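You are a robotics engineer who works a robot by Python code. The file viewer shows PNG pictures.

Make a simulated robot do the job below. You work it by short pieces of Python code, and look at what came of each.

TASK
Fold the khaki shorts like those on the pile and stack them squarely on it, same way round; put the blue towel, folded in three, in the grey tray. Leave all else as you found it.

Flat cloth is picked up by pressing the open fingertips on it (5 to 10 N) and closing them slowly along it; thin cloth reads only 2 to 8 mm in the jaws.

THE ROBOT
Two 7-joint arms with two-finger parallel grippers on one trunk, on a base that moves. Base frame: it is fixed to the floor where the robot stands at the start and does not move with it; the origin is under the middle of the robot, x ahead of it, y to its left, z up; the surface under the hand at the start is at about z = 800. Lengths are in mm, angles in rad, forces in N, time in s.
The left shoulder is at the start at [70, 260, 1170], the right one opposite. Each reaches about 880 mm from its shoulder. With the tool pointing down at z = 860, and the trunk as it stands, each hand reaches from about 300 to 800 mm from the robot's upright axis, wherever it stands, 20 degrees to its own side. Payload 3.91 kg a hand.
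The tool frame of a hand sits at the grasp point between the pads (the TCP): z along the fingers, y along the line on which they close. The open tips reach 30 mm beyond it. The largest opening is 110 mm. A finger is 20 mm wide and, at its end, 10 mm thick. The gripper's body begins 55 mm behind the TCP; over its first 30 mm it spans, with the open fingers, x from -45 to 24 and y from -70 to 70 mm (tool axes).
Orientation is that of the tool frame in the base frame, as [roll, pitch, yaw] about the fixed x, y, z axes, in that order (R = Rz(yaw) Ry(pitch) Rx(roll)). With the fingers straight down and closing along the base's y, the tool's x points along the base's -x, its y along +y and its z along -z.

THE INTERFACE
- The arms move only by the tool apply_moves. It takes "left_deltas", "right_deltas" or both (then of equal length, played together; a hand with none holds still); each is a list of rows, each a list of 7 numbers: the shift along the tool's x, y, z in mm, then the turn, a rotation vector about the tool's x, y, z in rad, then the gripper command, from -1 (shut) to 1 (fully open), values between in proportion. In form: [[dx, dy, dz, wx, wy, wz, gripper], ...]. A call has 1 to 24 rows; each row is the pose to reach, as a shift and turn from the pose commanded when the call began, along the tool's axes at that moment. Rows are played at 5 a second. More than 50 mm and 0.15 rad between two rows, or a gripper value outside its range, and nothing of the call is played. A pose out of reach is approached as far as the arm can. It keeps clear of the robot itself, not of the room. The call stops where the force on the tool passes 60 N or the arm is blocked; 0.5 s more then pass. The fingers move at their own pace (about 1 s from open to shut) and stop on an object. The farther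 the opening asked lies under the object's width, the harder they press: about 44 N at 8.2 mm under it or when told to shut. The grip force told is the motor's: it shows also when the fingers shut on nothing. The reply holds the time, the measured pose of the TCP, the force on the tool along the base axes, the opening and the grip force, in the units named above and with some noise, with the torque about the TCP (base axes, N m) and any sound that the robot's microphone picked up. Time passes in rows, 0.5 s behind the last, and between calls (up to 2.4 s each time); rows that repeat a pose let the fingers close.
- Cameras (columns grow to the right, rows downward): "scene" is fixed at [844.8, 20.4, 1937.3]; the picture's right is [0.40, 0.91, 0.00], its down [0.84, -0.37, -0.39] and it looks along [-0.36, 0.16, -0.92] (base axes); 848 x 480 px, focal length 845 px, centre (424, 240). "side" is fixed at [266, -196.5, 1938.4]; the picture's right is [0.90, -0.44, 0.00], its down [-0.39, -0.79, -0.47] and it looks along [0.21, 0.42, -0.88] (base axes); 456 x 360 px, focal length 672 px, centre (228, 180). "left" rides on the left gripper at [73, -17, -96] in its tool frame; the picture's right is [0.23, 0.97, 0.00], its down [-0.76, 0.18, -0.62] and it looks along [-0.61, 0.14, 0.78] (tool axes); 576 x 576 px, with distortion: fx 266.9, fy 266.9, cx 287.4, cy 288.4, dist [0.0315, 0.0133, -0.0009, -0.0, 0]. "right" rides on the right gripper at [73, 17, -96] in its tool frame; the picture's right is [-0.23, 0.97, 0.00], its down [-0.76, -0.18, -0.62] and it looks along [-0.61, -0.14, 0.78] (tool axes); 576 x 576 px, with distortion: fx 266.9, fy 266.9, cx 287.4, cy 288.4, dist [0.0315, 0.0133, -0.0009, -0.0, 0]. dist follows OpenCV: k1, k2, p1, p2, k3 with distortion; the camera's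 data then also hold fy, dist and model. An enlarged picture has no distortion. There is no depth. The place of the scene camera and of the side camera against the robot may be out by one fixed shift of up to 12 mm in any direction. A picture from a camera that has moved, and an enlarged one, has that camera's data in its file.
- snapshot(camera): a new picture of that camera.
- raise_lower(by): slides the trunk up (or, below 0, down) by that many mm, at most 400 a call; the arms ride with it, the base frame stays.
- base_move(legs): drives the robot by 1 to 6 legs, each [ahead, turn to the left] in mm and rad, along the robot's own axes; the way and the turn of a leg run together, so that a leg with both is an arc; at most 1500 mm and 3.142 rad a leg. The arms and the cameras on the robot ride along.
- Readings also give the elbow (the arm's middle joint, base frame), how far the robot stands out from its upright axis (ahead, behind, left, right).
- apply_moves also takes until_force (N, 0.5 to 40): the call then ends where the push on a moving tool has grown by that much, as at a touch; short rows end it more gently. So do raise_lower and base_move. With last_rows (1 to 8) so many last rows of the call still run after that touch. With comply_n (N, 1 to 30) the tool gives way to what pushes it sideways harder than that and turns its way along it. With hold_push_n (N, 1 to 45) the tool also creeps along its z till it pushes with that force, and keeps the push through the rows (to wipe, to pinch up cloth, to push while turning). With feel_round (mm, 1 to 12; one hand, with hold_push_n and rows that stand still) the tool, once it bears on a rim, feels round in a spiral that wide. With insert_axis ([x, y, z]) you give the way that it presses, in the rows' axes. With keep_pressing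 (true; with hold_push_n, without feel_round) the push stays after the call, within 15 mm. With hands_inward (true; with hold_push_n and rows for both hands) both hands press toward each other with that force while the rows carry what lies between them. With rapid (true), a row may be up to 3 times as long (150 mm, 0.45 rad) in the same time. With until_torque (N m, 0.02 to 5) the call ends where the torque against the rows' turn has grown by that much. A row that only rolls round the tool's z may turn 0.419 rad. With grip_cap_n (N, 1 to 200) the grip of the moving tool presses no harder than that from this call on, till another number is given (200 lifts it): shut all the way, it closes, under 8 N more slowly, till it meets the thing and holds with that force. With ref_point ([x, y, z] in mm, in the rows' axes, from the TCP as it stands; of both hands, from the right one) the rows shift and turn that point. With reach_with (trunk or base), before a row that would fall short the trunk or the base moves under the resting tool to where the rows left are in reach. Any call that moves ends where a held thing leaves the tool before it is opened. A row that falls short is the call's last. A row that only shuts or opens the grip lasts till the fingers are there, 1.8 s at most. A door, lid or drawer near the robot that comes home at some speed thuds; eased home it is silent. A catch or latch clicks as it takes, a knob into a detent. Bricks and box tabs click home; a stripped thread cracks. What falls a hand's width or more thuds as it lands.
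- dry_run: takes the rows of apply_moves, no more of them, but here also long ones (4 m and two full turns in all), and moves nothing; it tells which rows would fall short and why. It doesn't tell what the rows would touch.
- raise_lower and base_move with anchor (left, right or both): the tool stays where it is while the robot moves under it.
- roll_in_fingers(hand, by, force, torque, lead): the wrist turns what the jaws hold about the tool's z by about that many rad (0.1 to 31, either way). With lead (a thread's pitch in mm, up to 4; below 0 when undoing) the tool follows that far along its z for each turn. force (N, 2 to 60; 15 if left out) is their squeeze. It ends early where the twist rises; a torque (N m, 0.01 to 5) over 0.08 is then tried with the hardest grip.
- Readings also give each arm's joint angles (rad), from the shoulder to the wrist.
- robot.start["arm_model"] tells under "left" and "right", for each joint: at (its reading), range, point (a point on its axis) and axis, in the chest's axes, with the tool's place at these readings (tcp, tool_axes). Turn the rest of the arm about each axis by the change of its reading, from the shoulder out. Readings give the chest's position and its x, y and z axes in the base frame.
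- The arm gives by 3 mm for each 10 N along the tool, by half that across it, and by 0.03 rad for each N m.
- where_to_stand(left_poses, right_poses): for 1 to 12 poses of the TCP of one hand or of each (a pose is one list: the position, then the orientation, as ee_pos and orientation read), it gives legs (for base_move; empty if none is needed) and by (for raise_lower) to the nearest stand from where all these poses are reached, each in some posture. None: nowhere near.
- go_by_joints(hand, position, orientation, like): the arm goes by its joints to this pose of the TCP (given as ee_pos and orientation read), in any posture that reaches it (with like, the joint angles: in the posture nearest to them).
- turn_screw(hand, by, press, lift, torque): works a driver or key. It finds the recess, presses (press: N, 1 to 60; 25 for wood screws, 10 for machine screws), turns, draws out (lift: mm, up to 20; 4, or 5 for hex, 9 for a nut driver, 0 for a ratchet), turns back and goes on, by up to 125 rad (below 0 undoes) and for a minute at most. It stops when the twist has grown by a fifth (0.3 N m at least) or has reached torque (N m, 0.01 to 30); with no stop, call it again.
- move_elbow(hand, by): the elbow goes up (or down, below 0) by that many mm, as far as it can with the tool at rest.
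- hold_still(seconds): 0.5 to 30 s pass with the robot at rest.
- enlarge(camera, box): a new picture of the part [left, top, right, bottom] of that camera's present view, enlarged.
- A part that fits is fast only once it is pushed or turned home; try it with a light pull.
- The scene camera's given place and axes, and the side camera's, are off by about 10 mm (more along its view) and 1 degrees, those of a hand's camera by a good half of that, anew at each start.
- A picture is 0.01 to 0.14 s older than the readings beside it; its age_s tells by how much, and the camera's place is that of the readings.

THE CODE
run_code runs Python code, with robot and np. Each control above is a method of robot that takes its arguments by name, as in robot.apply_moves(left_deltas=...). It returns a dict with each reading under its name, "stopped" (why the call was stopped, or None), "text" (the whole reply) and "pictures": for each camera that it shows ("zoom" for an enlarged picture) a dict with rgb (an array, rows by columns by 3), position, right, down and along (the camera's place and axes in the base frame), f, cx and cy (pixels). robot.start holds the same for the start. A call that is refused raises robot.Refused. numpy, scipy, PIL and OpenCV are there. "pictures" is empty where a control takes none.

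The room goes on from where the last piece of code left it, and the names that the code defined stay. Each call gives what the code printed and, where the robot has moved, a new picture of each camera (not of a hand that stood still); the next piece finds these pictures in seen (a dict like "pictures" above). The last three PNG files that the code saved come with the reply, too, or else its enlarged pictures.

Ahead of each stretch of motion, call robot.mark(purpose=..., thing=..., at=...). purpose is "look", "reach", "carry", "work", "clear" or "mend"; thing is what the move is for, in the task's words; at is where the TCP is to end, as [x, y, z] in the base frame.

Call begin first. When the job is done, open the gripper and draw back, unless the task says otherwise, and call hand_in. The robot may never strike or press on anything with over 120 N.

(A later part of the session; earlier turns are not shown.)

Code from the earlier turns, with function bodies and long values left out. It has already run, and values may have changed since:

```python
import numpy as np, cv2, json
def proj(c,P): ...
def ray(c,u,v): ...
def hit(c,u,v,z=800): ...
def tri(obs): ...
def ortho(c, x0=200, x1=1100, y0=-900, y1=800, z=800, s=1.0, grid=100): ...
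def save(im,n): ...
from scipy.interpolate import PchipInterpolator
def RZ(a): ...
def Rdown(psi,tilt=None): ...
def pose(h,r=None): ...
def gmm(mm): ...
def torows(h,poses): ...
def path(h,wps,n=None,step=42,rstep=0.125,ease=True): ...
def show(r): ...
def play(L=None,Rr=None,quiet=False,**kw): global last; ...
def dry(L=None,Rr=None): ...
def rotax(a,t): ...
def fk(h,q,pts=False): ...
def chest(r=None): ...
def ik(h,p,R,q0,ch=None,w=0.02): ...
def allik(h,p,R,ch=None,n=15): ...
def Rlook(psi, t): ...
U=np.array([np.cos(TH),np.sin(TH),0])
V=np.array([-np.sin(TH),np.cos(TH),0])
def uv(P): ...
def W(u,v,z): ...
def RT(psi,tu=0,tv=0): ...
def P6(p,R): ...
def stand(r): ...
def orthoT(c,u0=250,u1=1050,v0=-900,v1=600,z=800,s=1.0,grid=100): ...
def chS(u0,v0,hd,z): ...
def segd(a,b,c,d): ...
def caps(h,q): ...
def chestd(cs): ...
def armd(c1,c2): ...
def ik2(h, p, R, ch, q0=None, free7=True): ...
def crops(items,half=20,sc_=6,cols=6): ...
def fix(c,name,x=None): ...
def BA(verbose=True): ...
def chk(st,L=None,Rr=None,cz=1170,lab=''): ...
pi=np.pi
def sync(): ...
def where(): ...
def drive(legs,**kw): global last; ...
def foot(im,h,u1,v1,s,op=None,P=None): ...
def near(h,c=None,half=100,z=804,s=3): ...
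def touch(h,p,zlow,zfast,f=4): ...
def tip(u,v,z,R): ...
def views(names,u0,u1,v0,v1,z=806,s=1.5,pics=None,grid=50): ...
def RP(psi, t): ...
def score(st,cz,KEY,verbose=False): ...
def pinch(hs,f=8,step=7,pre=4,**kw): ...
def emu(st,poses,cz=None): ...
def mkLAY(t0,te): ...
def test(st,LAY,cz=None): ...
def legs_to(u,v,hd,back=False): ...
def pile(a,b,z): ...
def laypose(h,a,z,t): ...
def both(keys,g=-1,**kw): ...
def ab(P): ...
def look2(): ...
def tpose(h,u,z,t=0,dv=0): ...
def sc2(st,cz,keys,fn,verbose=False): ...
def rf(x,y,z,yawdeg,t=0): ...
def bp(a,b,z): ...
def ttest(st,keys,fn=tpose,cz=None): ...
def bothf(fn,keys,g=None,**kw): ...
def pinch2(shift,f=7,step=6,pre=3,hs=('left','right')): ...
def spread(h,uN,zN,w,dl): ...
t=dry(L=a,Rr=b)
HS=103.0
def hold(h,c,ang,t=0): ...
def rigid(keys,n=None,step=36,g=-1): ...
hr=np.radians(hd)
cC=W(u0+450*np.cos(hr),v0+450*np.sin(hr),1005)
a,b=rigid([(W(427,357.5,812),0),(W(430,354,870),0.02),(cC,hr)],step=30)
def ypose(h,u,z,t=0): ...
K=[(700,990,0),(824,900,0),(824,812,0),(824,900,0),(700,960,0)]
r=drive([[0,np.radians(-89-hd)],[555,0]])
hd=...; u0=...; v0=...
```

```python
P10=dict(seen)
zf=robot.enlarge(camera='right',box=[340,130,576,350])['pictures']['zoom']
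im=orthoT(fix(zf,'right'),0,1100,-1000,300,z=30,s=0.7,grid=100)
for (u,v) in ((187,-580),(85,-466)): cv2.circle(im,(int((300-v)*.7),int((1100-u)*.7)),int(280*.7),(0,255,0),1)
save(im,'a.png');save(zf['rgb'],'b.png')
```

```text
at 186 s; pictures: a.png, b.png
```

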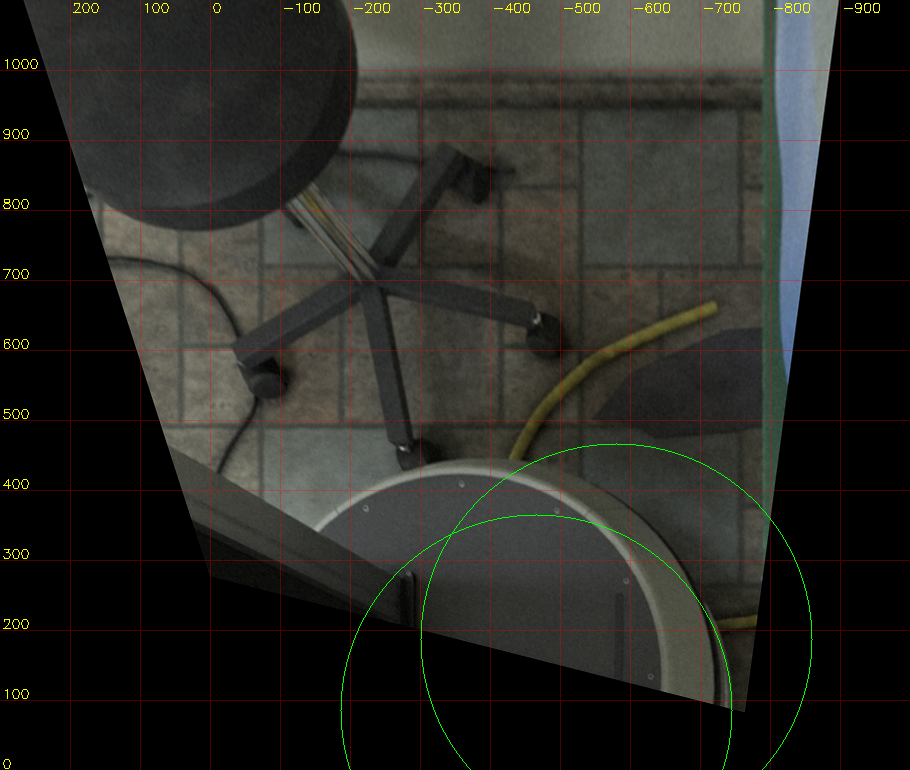

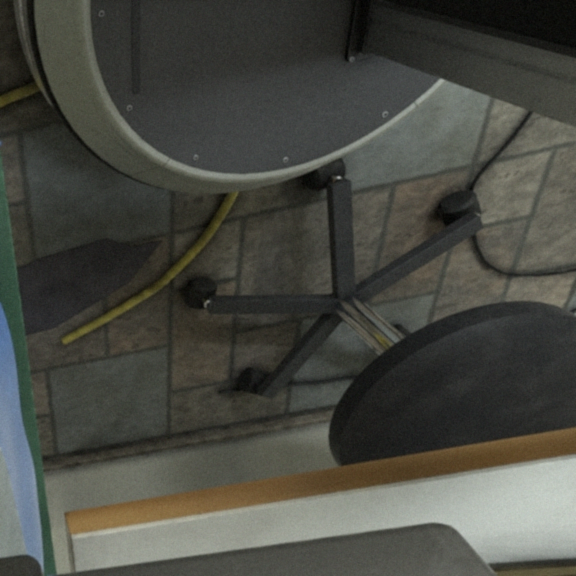

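```python
u0,v0,hd=where();dh=np.radians(-5-hd)
r=drive([[112*dh,dh]])
print(ttest(where(),K,ypose))
save(views(['left','right'],340,1000,-860,-420,z=842,s=1.2),'a.png')
```

```text
t 190.2 stopped: None
left: p=[ 744.6 -365.3 1030.4] o=[-3.14 -0.01  1.7 ] F=[0.2, -0.6, -0.3] open=12.4 gf=38.3
right: p=[ 771.1 -569.3 1031.5] o=[ 3.14 -0.   -1.45] F=[0.1, 0.8, -0.3] open=12.6 gf=40.7
stand [ 191.8 -579.1   -4.5] [309.4, -524.6, 1186.8] [510.0, 280.0, 390.0, 400.0]
OK
at 190 s; pictures: scene, right, left, side, a.png
```

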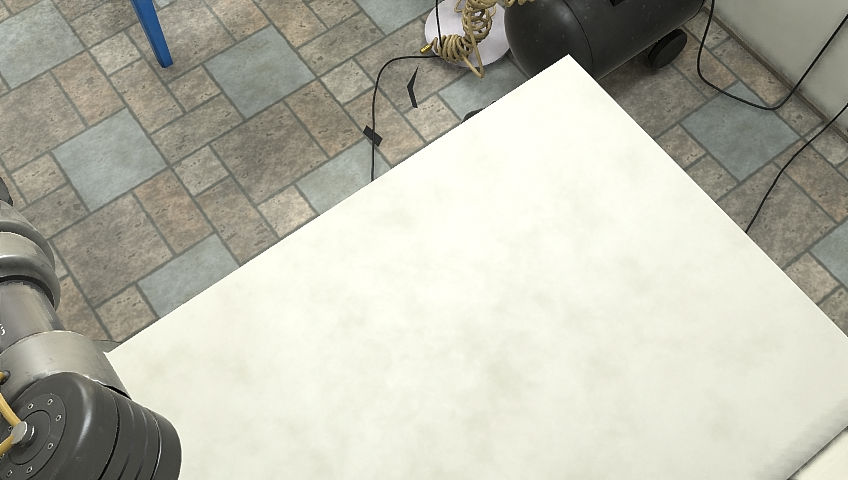

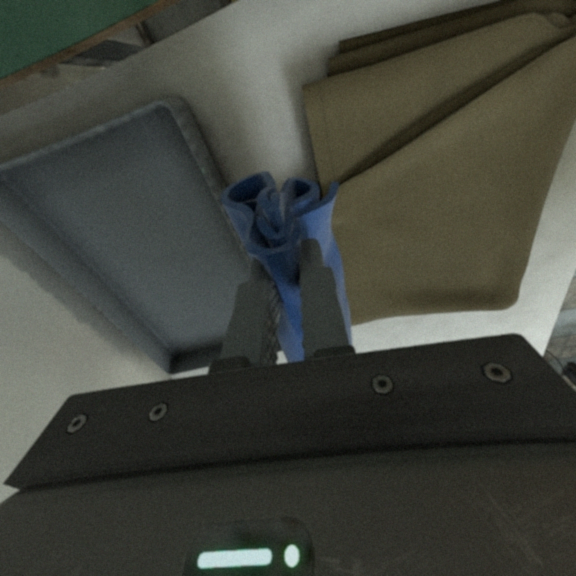

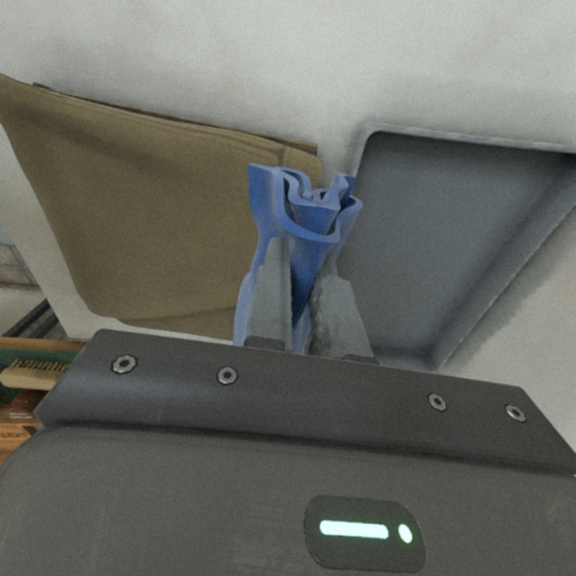

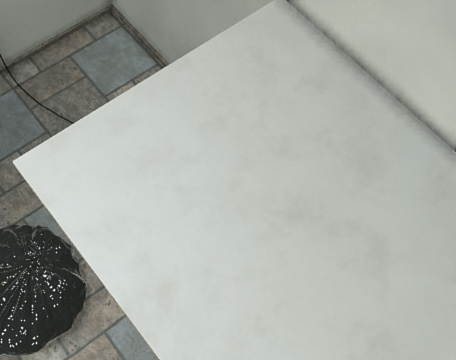

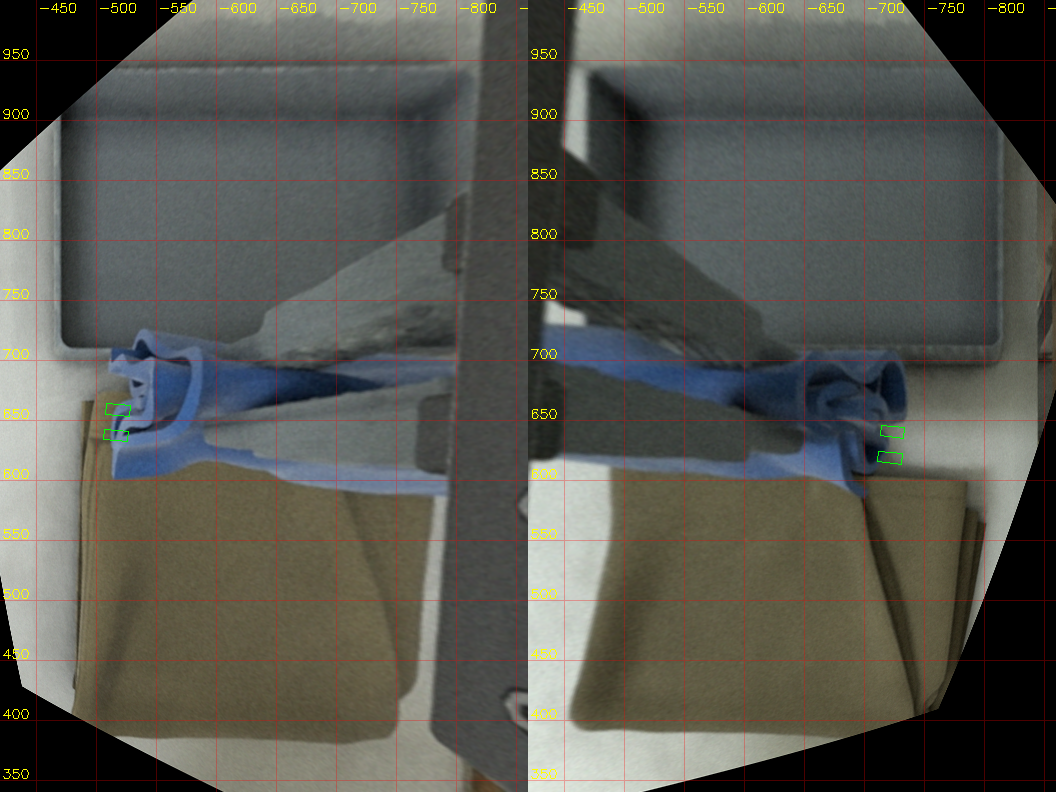

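```python
c0=(pose('left')[0]+pose('right')[0])/2+np.array([0,0,-30]);a0=np.radians(where()[2])
a,b=rigid([(c0,a0),(W(790,-638,960),0),(W(825,-641,900),0),(W(826,-641,858),0)],step=30)
t=dry(L=a,Rr=b);print(len(a),t)
if 'short' not in t:
    r=play(L=a,Rr=b)
    q1=robot.enlarge(camera='right',box=[170,110,410,350])['pictures']['zoom']
    q2=robot.enlarge(camera='left',box=[180,110,420,350])['pictures']['zoom']
    save(np.hstack([q1['rgb'],q2['rgb']]),'b.png')
```

```text
12 every row is in reach
t 193.6 stopped: None
left: p=[ 922.1 -345.4  888.7] o=[3.14 0.   1.79] F=[0.5, -1.4, -0.3] open=12.4 gf=39.6
right: p=[ 967.4 -547.8  888.1] o=[ 3.14  0.   -1.35] F=[-0.2, 1.2, -0.3] open=12.6 gf=40.7
at 194 s; pictures: scene, right, left, side, b.png
```

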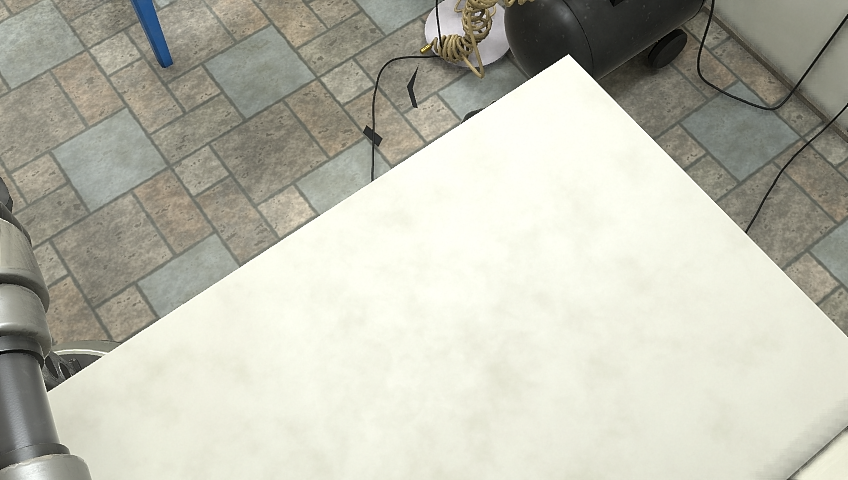

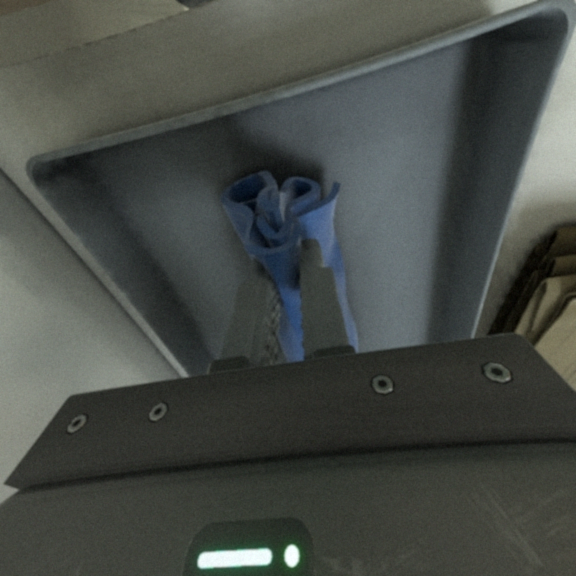

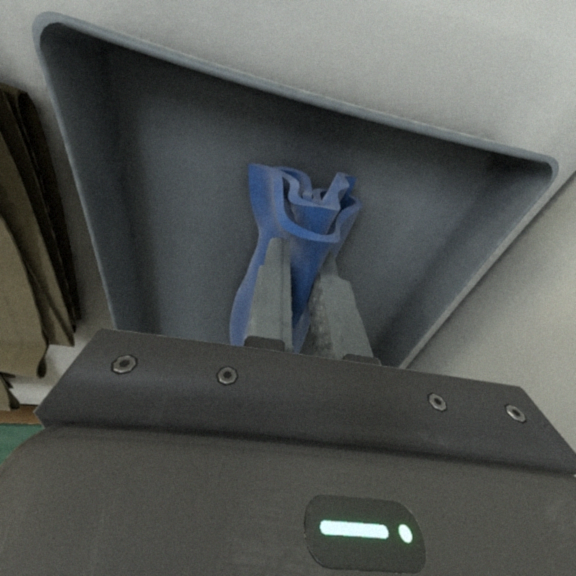

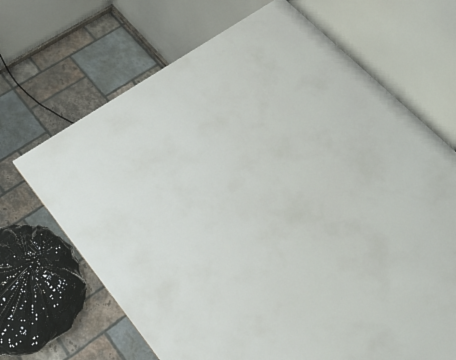

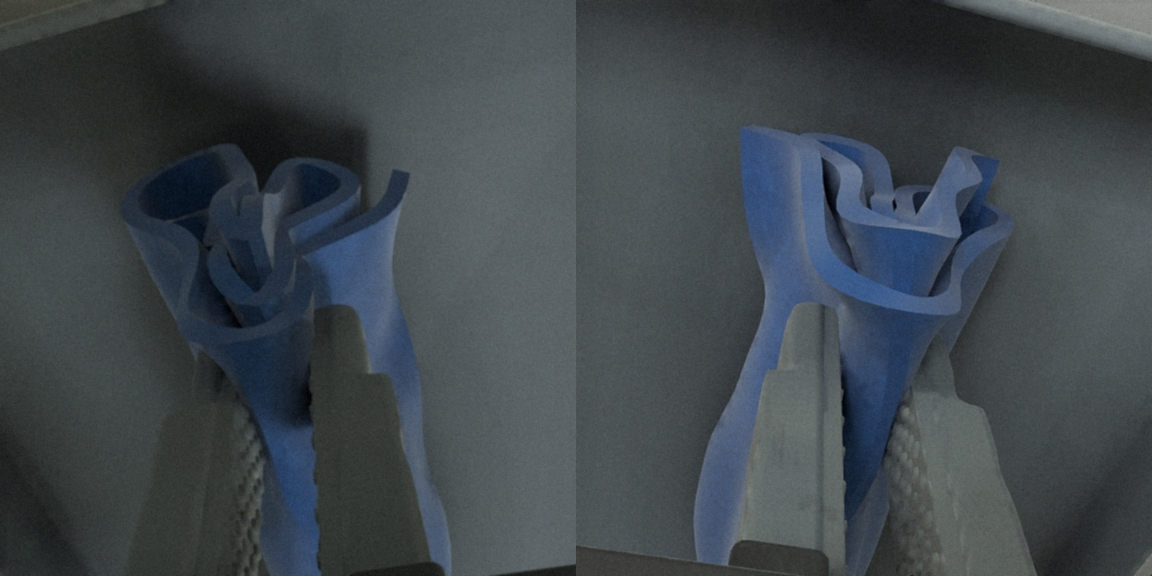

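```python
HS=102.5
zs=[852,846,840,834,829]
a=[(*hold('left',W(826,-641,z),0),-1) for z in zs];b=[(*hold('right',W(826,-641,z),0),-1) for z in zs]
r=play(L=a,Rr=b)
q1=robot.enlarge(camera='right',box=[170,110,410,350])['pictures']['zoom']
q2=robot.enlarge(camera='left',box=[180,110,420,350])['pictures']['zoom']
def br(im,k=1.6): return np.clip(im.astype(float)*k,0,255).astype(np.uint8)
save(br(np.hstack([q1['rgb'],q2['rgb']])),'b.png')
```

```text
t 195.8 stopped: None
left: p=[ 922.3 -345.9  860.9] o=[3.14 0.   1.79] F=[0.0, -1.2, 1.9] open=12.4 gf=38.6
right: p=[ 967.  -547.3  859.6] o=[ 3.14  0.   -1.35] F=[-0.1, 0.6, 0.8] open=12.6 gf=40.1
at 196 s; pictures: scene, right, left, side, b.png
```

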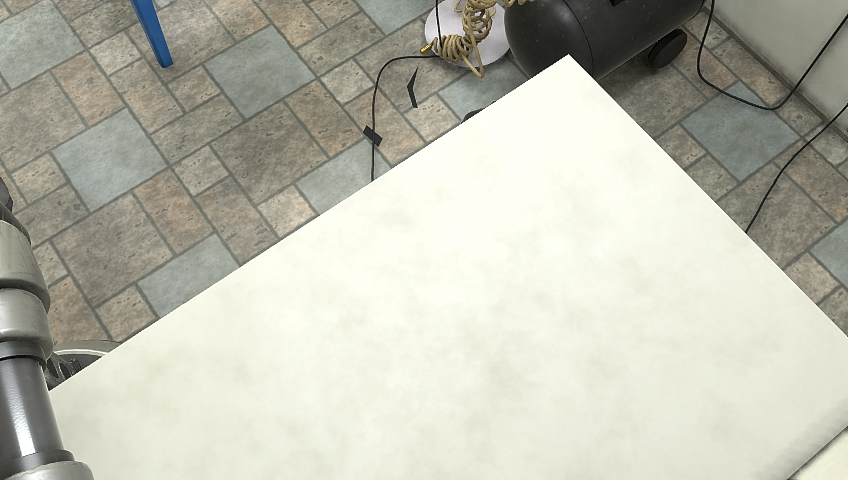

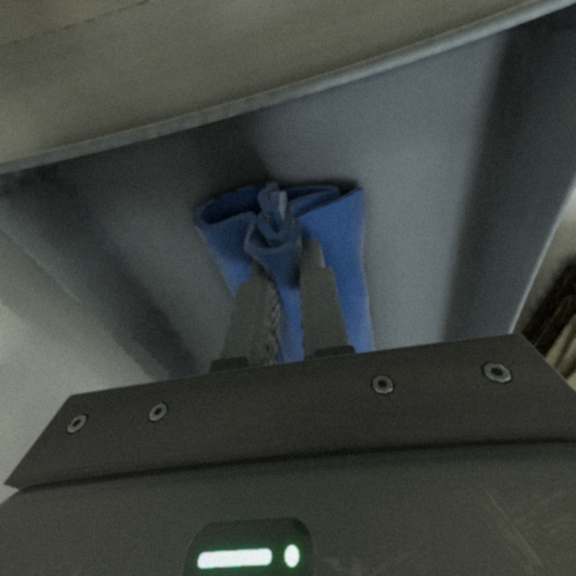

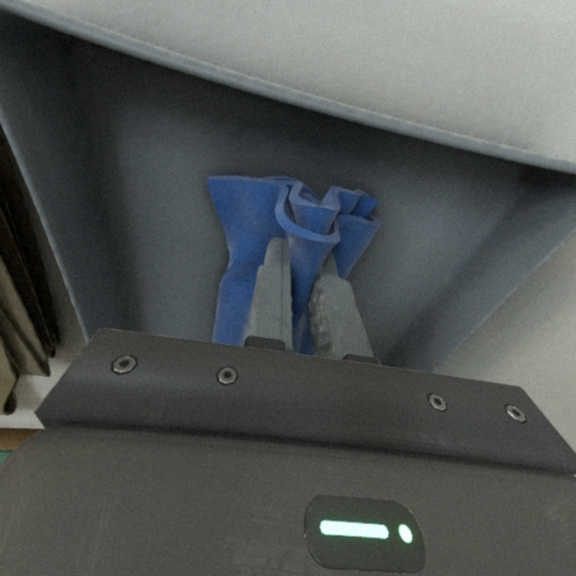

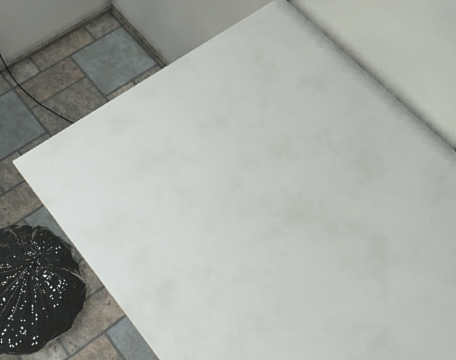

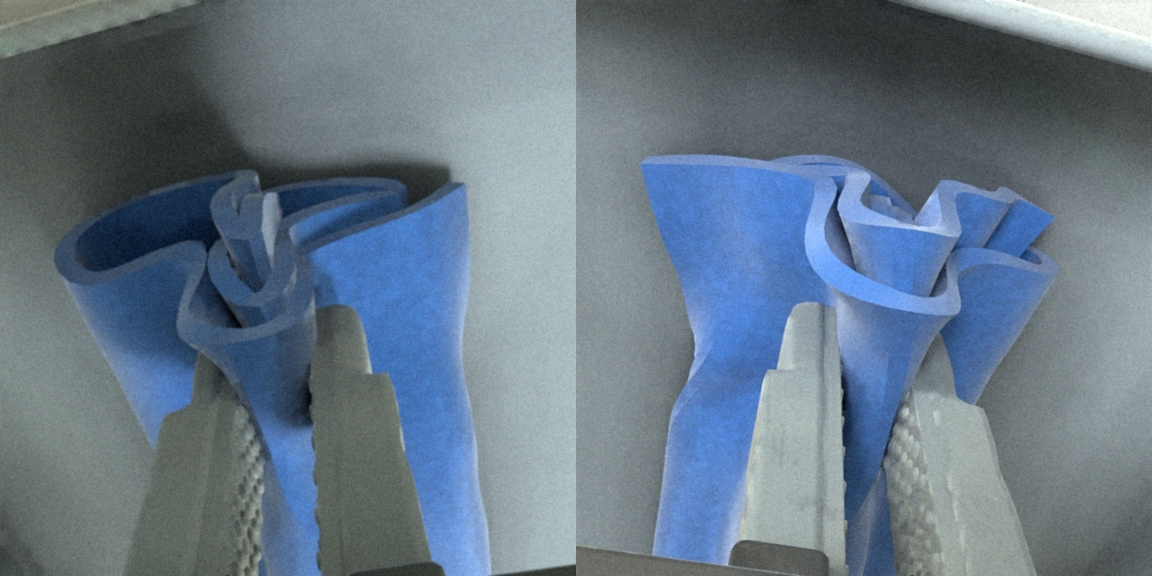

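```python
zs=np.arange(826,808,-2.5)
a=[(*hold('left',W(826,-641,z),0),-1) for z in zs];b=[(*hold('right',W(826,-641,z),0),-1) for z in zs]
r=play(L=a,Rr=b,until_force=5)
```

```text
t 197.2 stopped: stopped in row 4 (right hand): the force on the tool changed by as much as was asked; the commanded pose now lies on the row's line, as far along as the tool got
left: p=[ 923.  -345.9  857.5] o=[3.14 0.   1.79] F=[0.1, -1.6, 3.2] open=12.4 gf=39.0
right: p=[ 967.5 -546.7  856.6] o=[-3.14  0.   -1.35] F=[0.2, 0.9, 0.7] open=12.6 gf=40.3
at 197 s; pictures: scene, right, left, side
```

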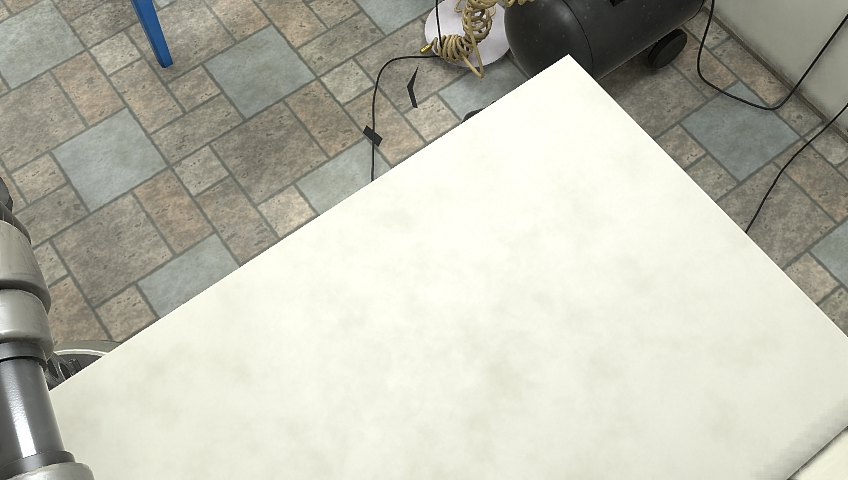

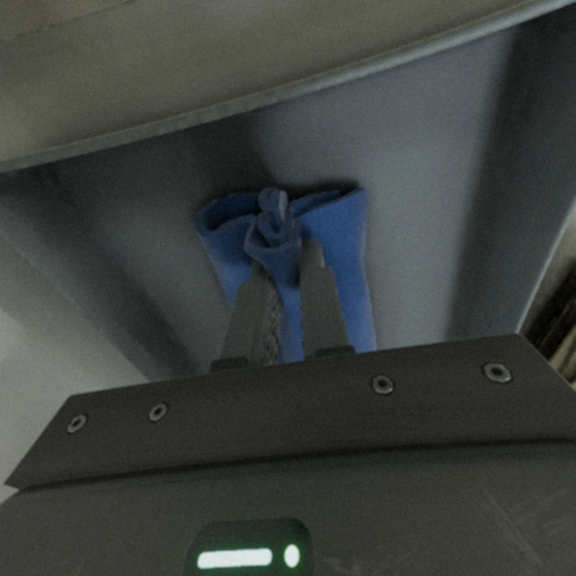

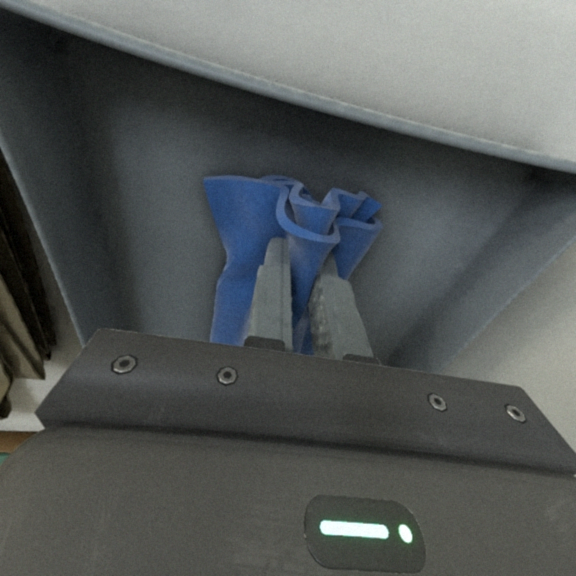

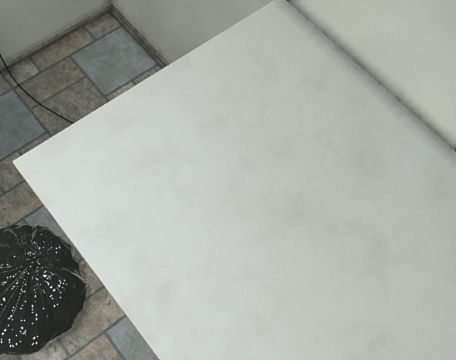

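```python
q1=robot.enlarge(camera='right',box=[185,150,385,310])['pictures']['zoom']
q2=robot.enlarge(camera='left',box=[195,140,395,300])['pictures']['zoom']
save(br(np.hstack([q1['rgb'],q2['rgb']]),1.9),'b.png')
save(br(views(['left','right'],700,950,-830,-450,z=815,s=1.8),1.7),'a.png')
```

```text
at 197 s; pictures: b.png, a.png
```

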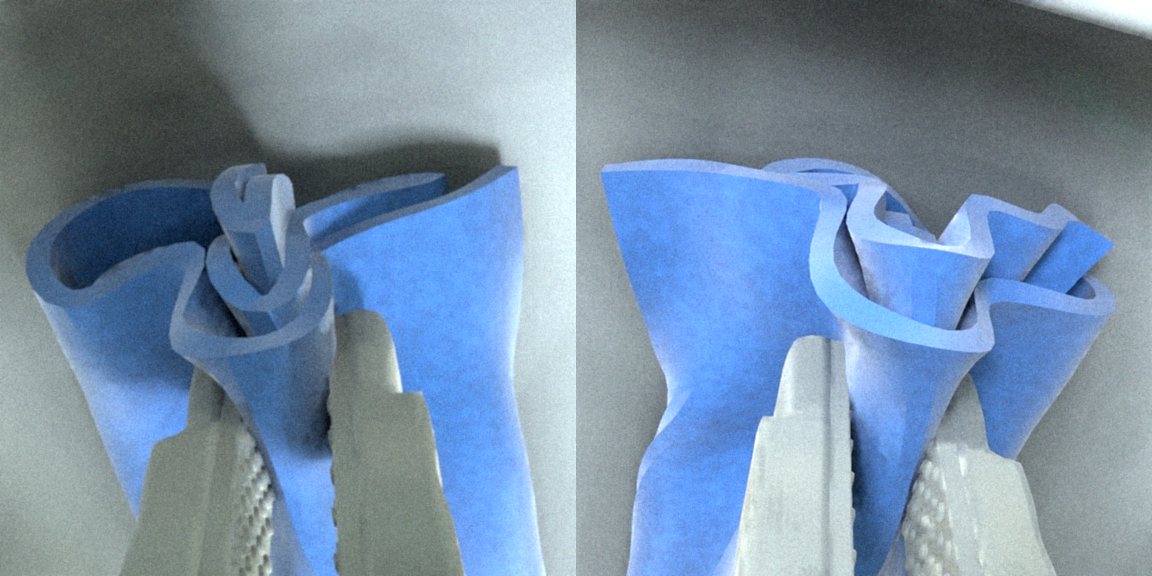

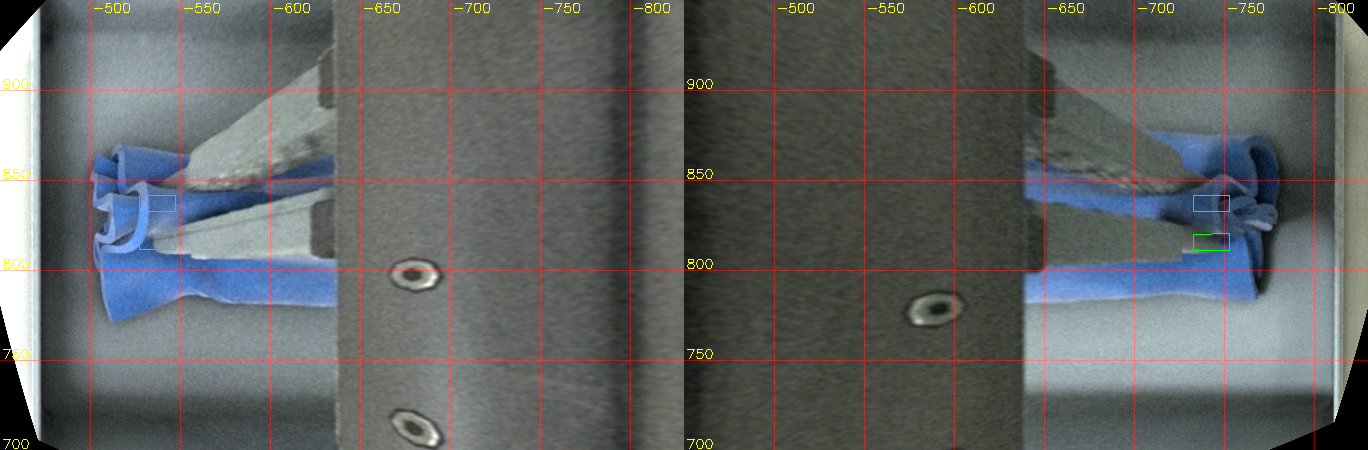

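```python
robot.mark(purpose='clear',thing='blue towel',at=W(826,-744,850).tolist())
ws=[18,24,30,37,44,50];zs=[827,827,826,825,824,823]
a=[(*hold('left',W(826,-641,z),0),gmm(w)) for z,w in zip(zs,ws)];b=[(*hold('right',W(826,-641,z),0),gmm(w)) for z,w in zip(zs,ws)]
r=play(L=a,Rr=b)
q1=robot.enlarge(camera='right',box=[150,130,420,330])['pictures']['zoom']
q2=robot.enlarge(camera='left',box=[160,120,430,320])['pictures']['zoom']
save(br(np.hstack([q1['rgb'],q2['rgb']]),1.9),'b.png')
save(br(views(['left','right'],700,950,-830,-450,z=815,s=1.8),1.7),'a.png')
```

```text
t 198.9 stopped: None
left: p=[ 922.1 -346.2  851.9] o=[-3.14 -0.    1.79] F=[-0.2, -0.3, 2.5] open=49.6 gf=0.0
right: p=[ 967.2 -547.3  852.2] o=[ 3.14 -0.   -1.35] F=[-0.1, 0.3, 0.5] open=49.8 gf=0.1
at 199 s; pictures: scene, right, left, side, b.png, a.png
```

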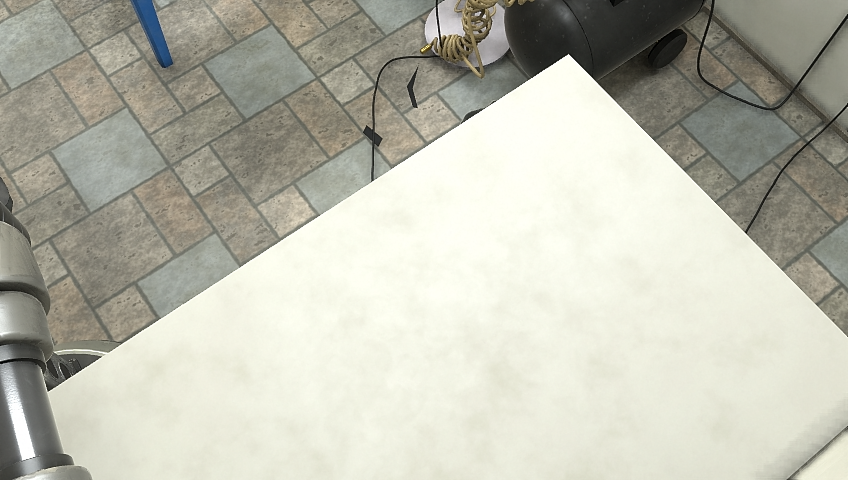

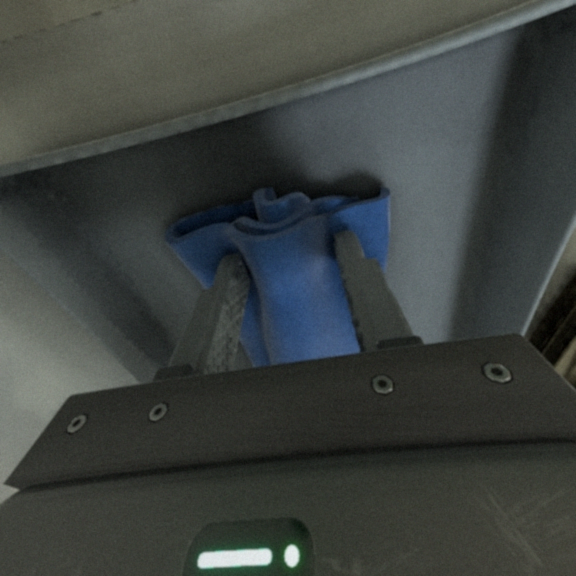

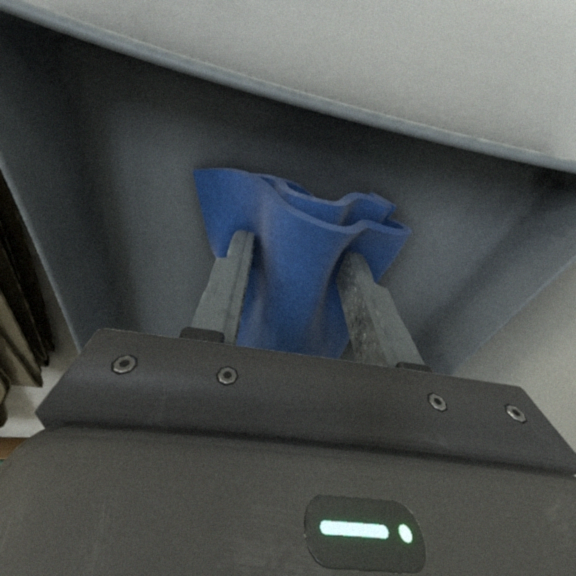

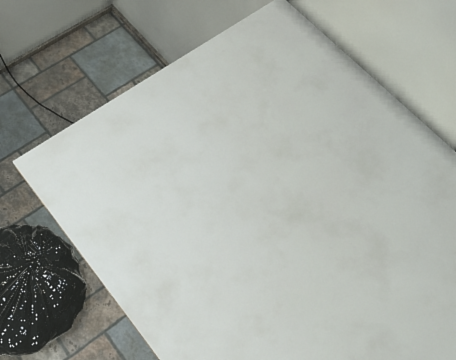

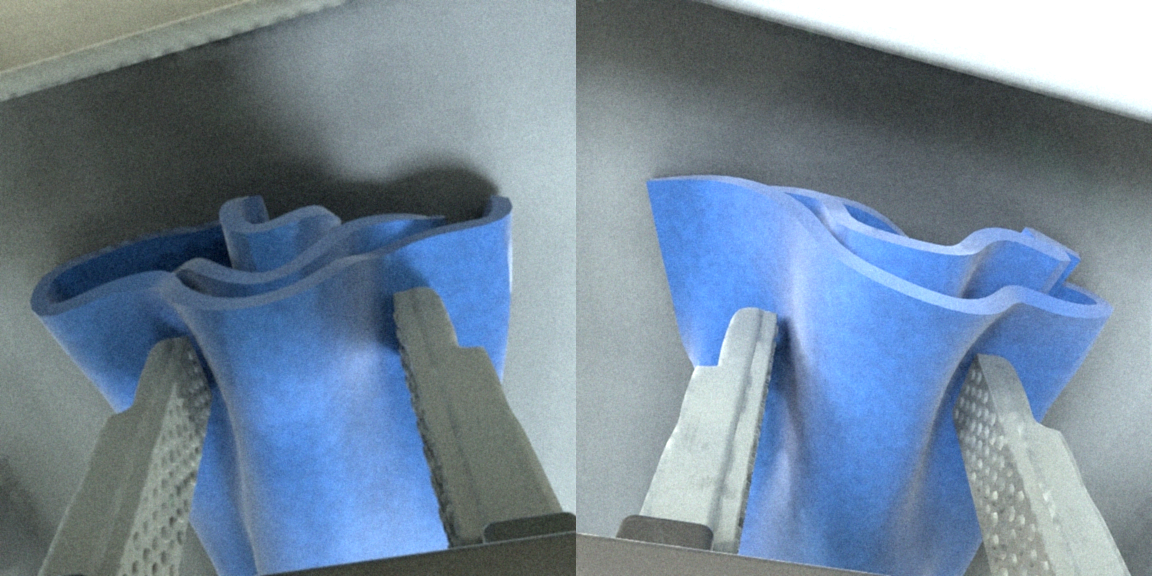

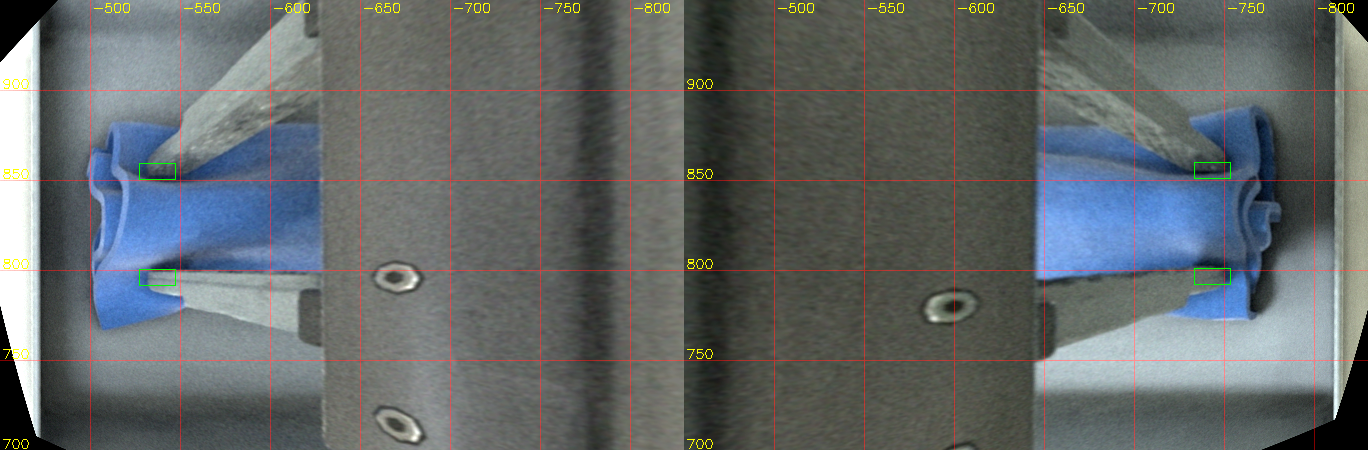

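```python
ws=[50,50,50,56,62,68,74,80,86,92,92]
a=[(*hold('left',W(826,-641,821),0),gmm(w)) for w in ws];b=[(*hold('right',W(826,-641,821),0),gmm(w)) for w in ws]
r=play(L=a,Rr=b,hold_push_n=7)
q1=robot.enlarge(camera='right',box=[120,130,450,350])['pictures']['zoom']
q2=robot.enlarge(camera='left',box=[130,120,460,340])['pictures']['zoom']
save(br(np.hstack([q1['rgb'],q2['rgb']]),1.9),'b.png')
save(br(views(['left','right'],700,950,-830,-450,z=815,s=1.8),1.7),'a.png')
```

```text
t 221.2 stopped: None
left: p=[ 922.5 -346.7  848.4] o=[ 3.13 -0.    1.79] F=[0.2, -0.4, 7.0] open=92.2 gf=0.1
right: p=[ 967.1 -547.1  844.3] o=[-3.13 -0.   -1.35] F=[-0.4, -0.2, 7.2] open=91.6 gf=0.1
at 221 s; pictures: scene, right, left, side, b.png, a.png
```

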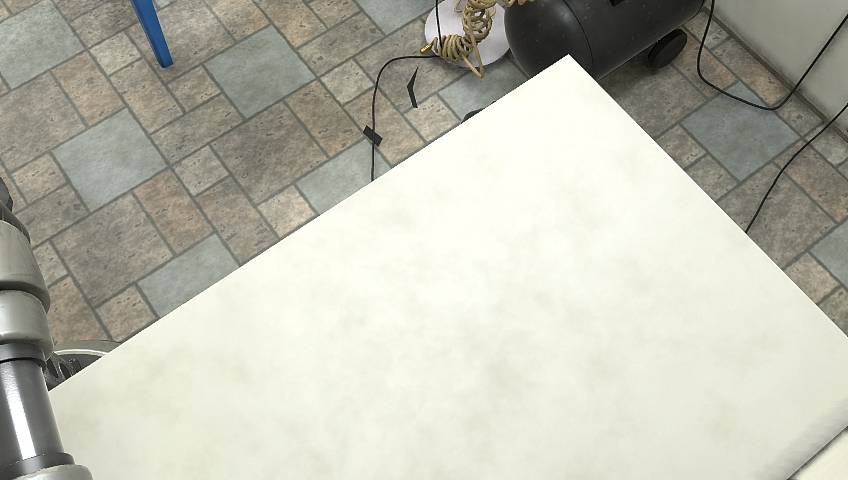

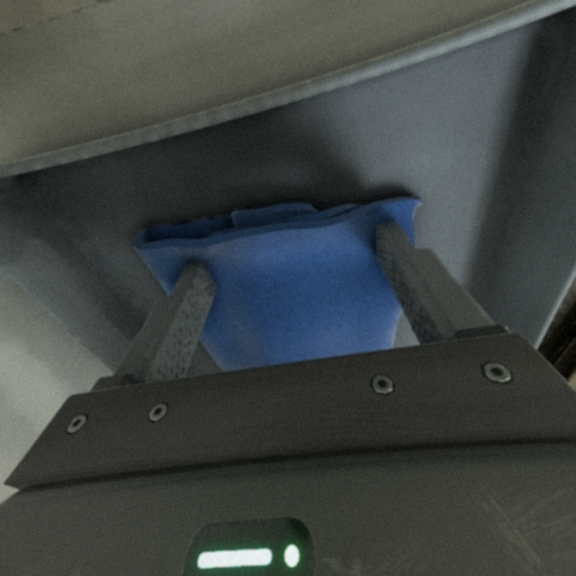

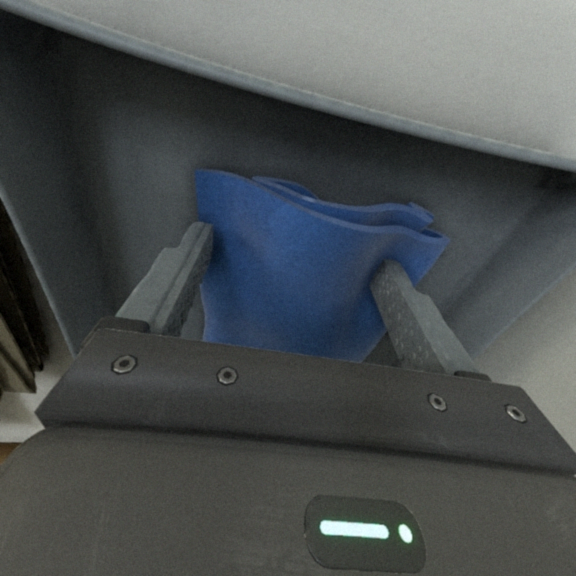

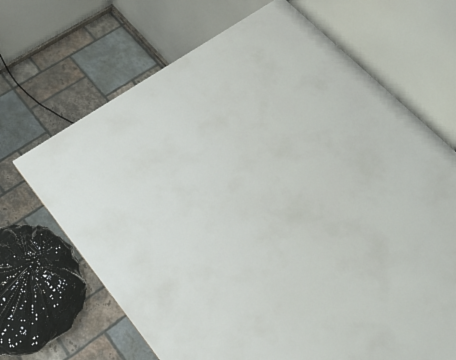

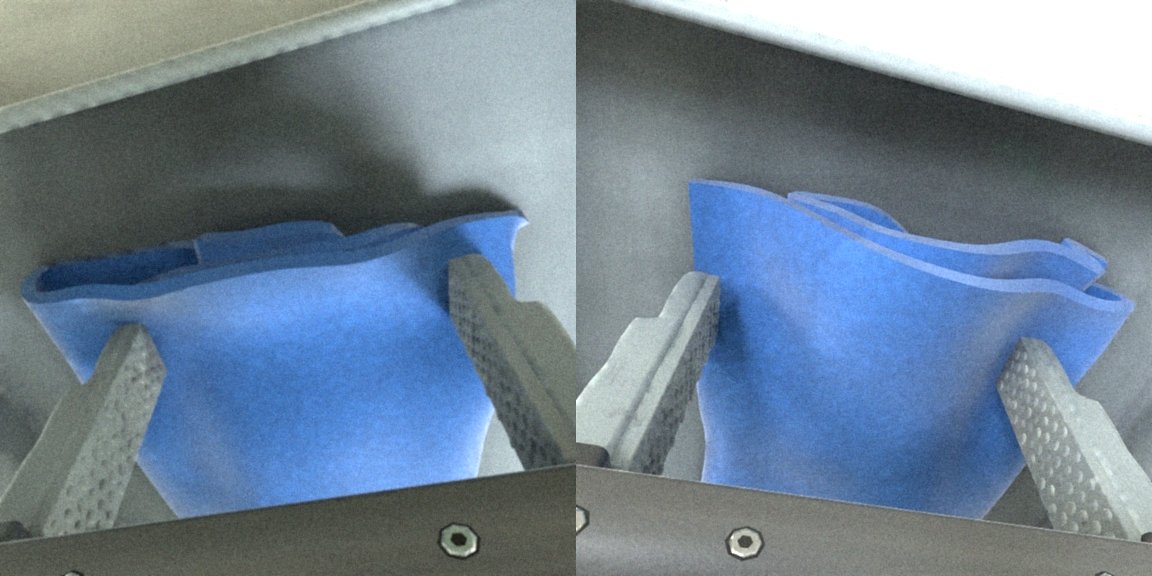

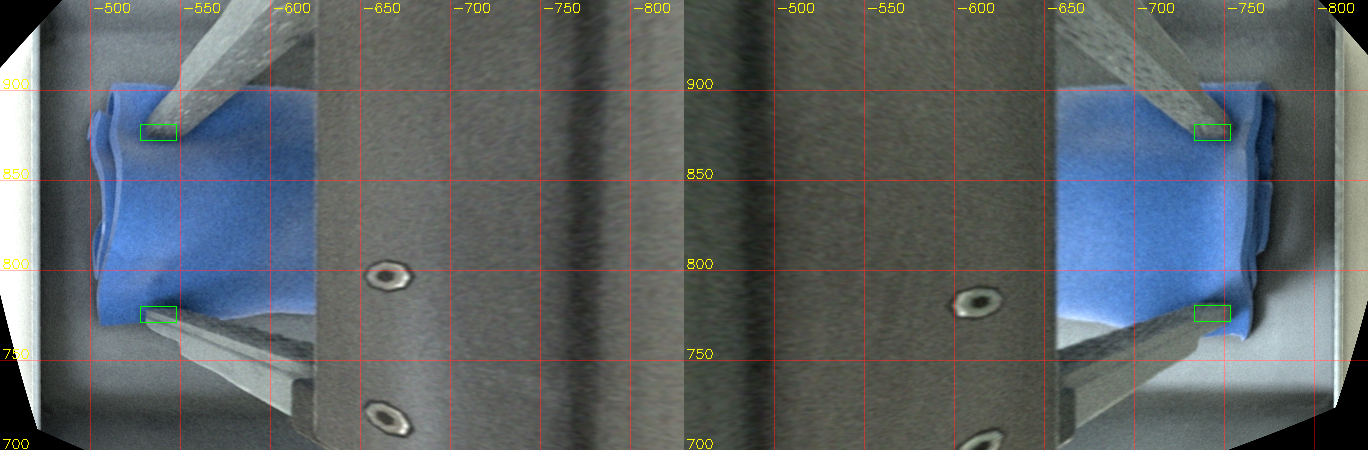

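```python
robot.mark(purpose='clear',thing='blue towel',at=W(826,-744,900).tolist())
a,b=rigid([(W(826,-641,817),0),(W(826,-641,840),0),(W(818,-641,872),0)],n=4,g=gmm(92))
r=play(L=a,Rr=b)
q1=robot.enlarge(camera='right',box=[130,130,430,350])['pictures']['zoom']
q2=robot.enlarge(camera='left',box=[150,120,450,340])['pictures']['zoom']
save(br(np.hstack([q1['rgb'],q2['rgb']]),1.9),'b.png')
save(br(views(['left','right'],700,950,-830,-450,z=815,s=1.8),1.7),'a.png')
```

```text
t 223.2 stopped: None
left: p=[ 915.8 -349.1  897.9] o=[-3.13  0.    1.79] F=[0.0, -0.2, -0.1] open=92.2 gf=0.0
right: p=[ 960.  -549.1  898.7] o=[ 3.13  0.01 -1.35] F=[0.0, 0.0, 0.1] open=92.0 gf=0.0
at 223 s; pictures: scene, right, left, side, b.png, a.png
```

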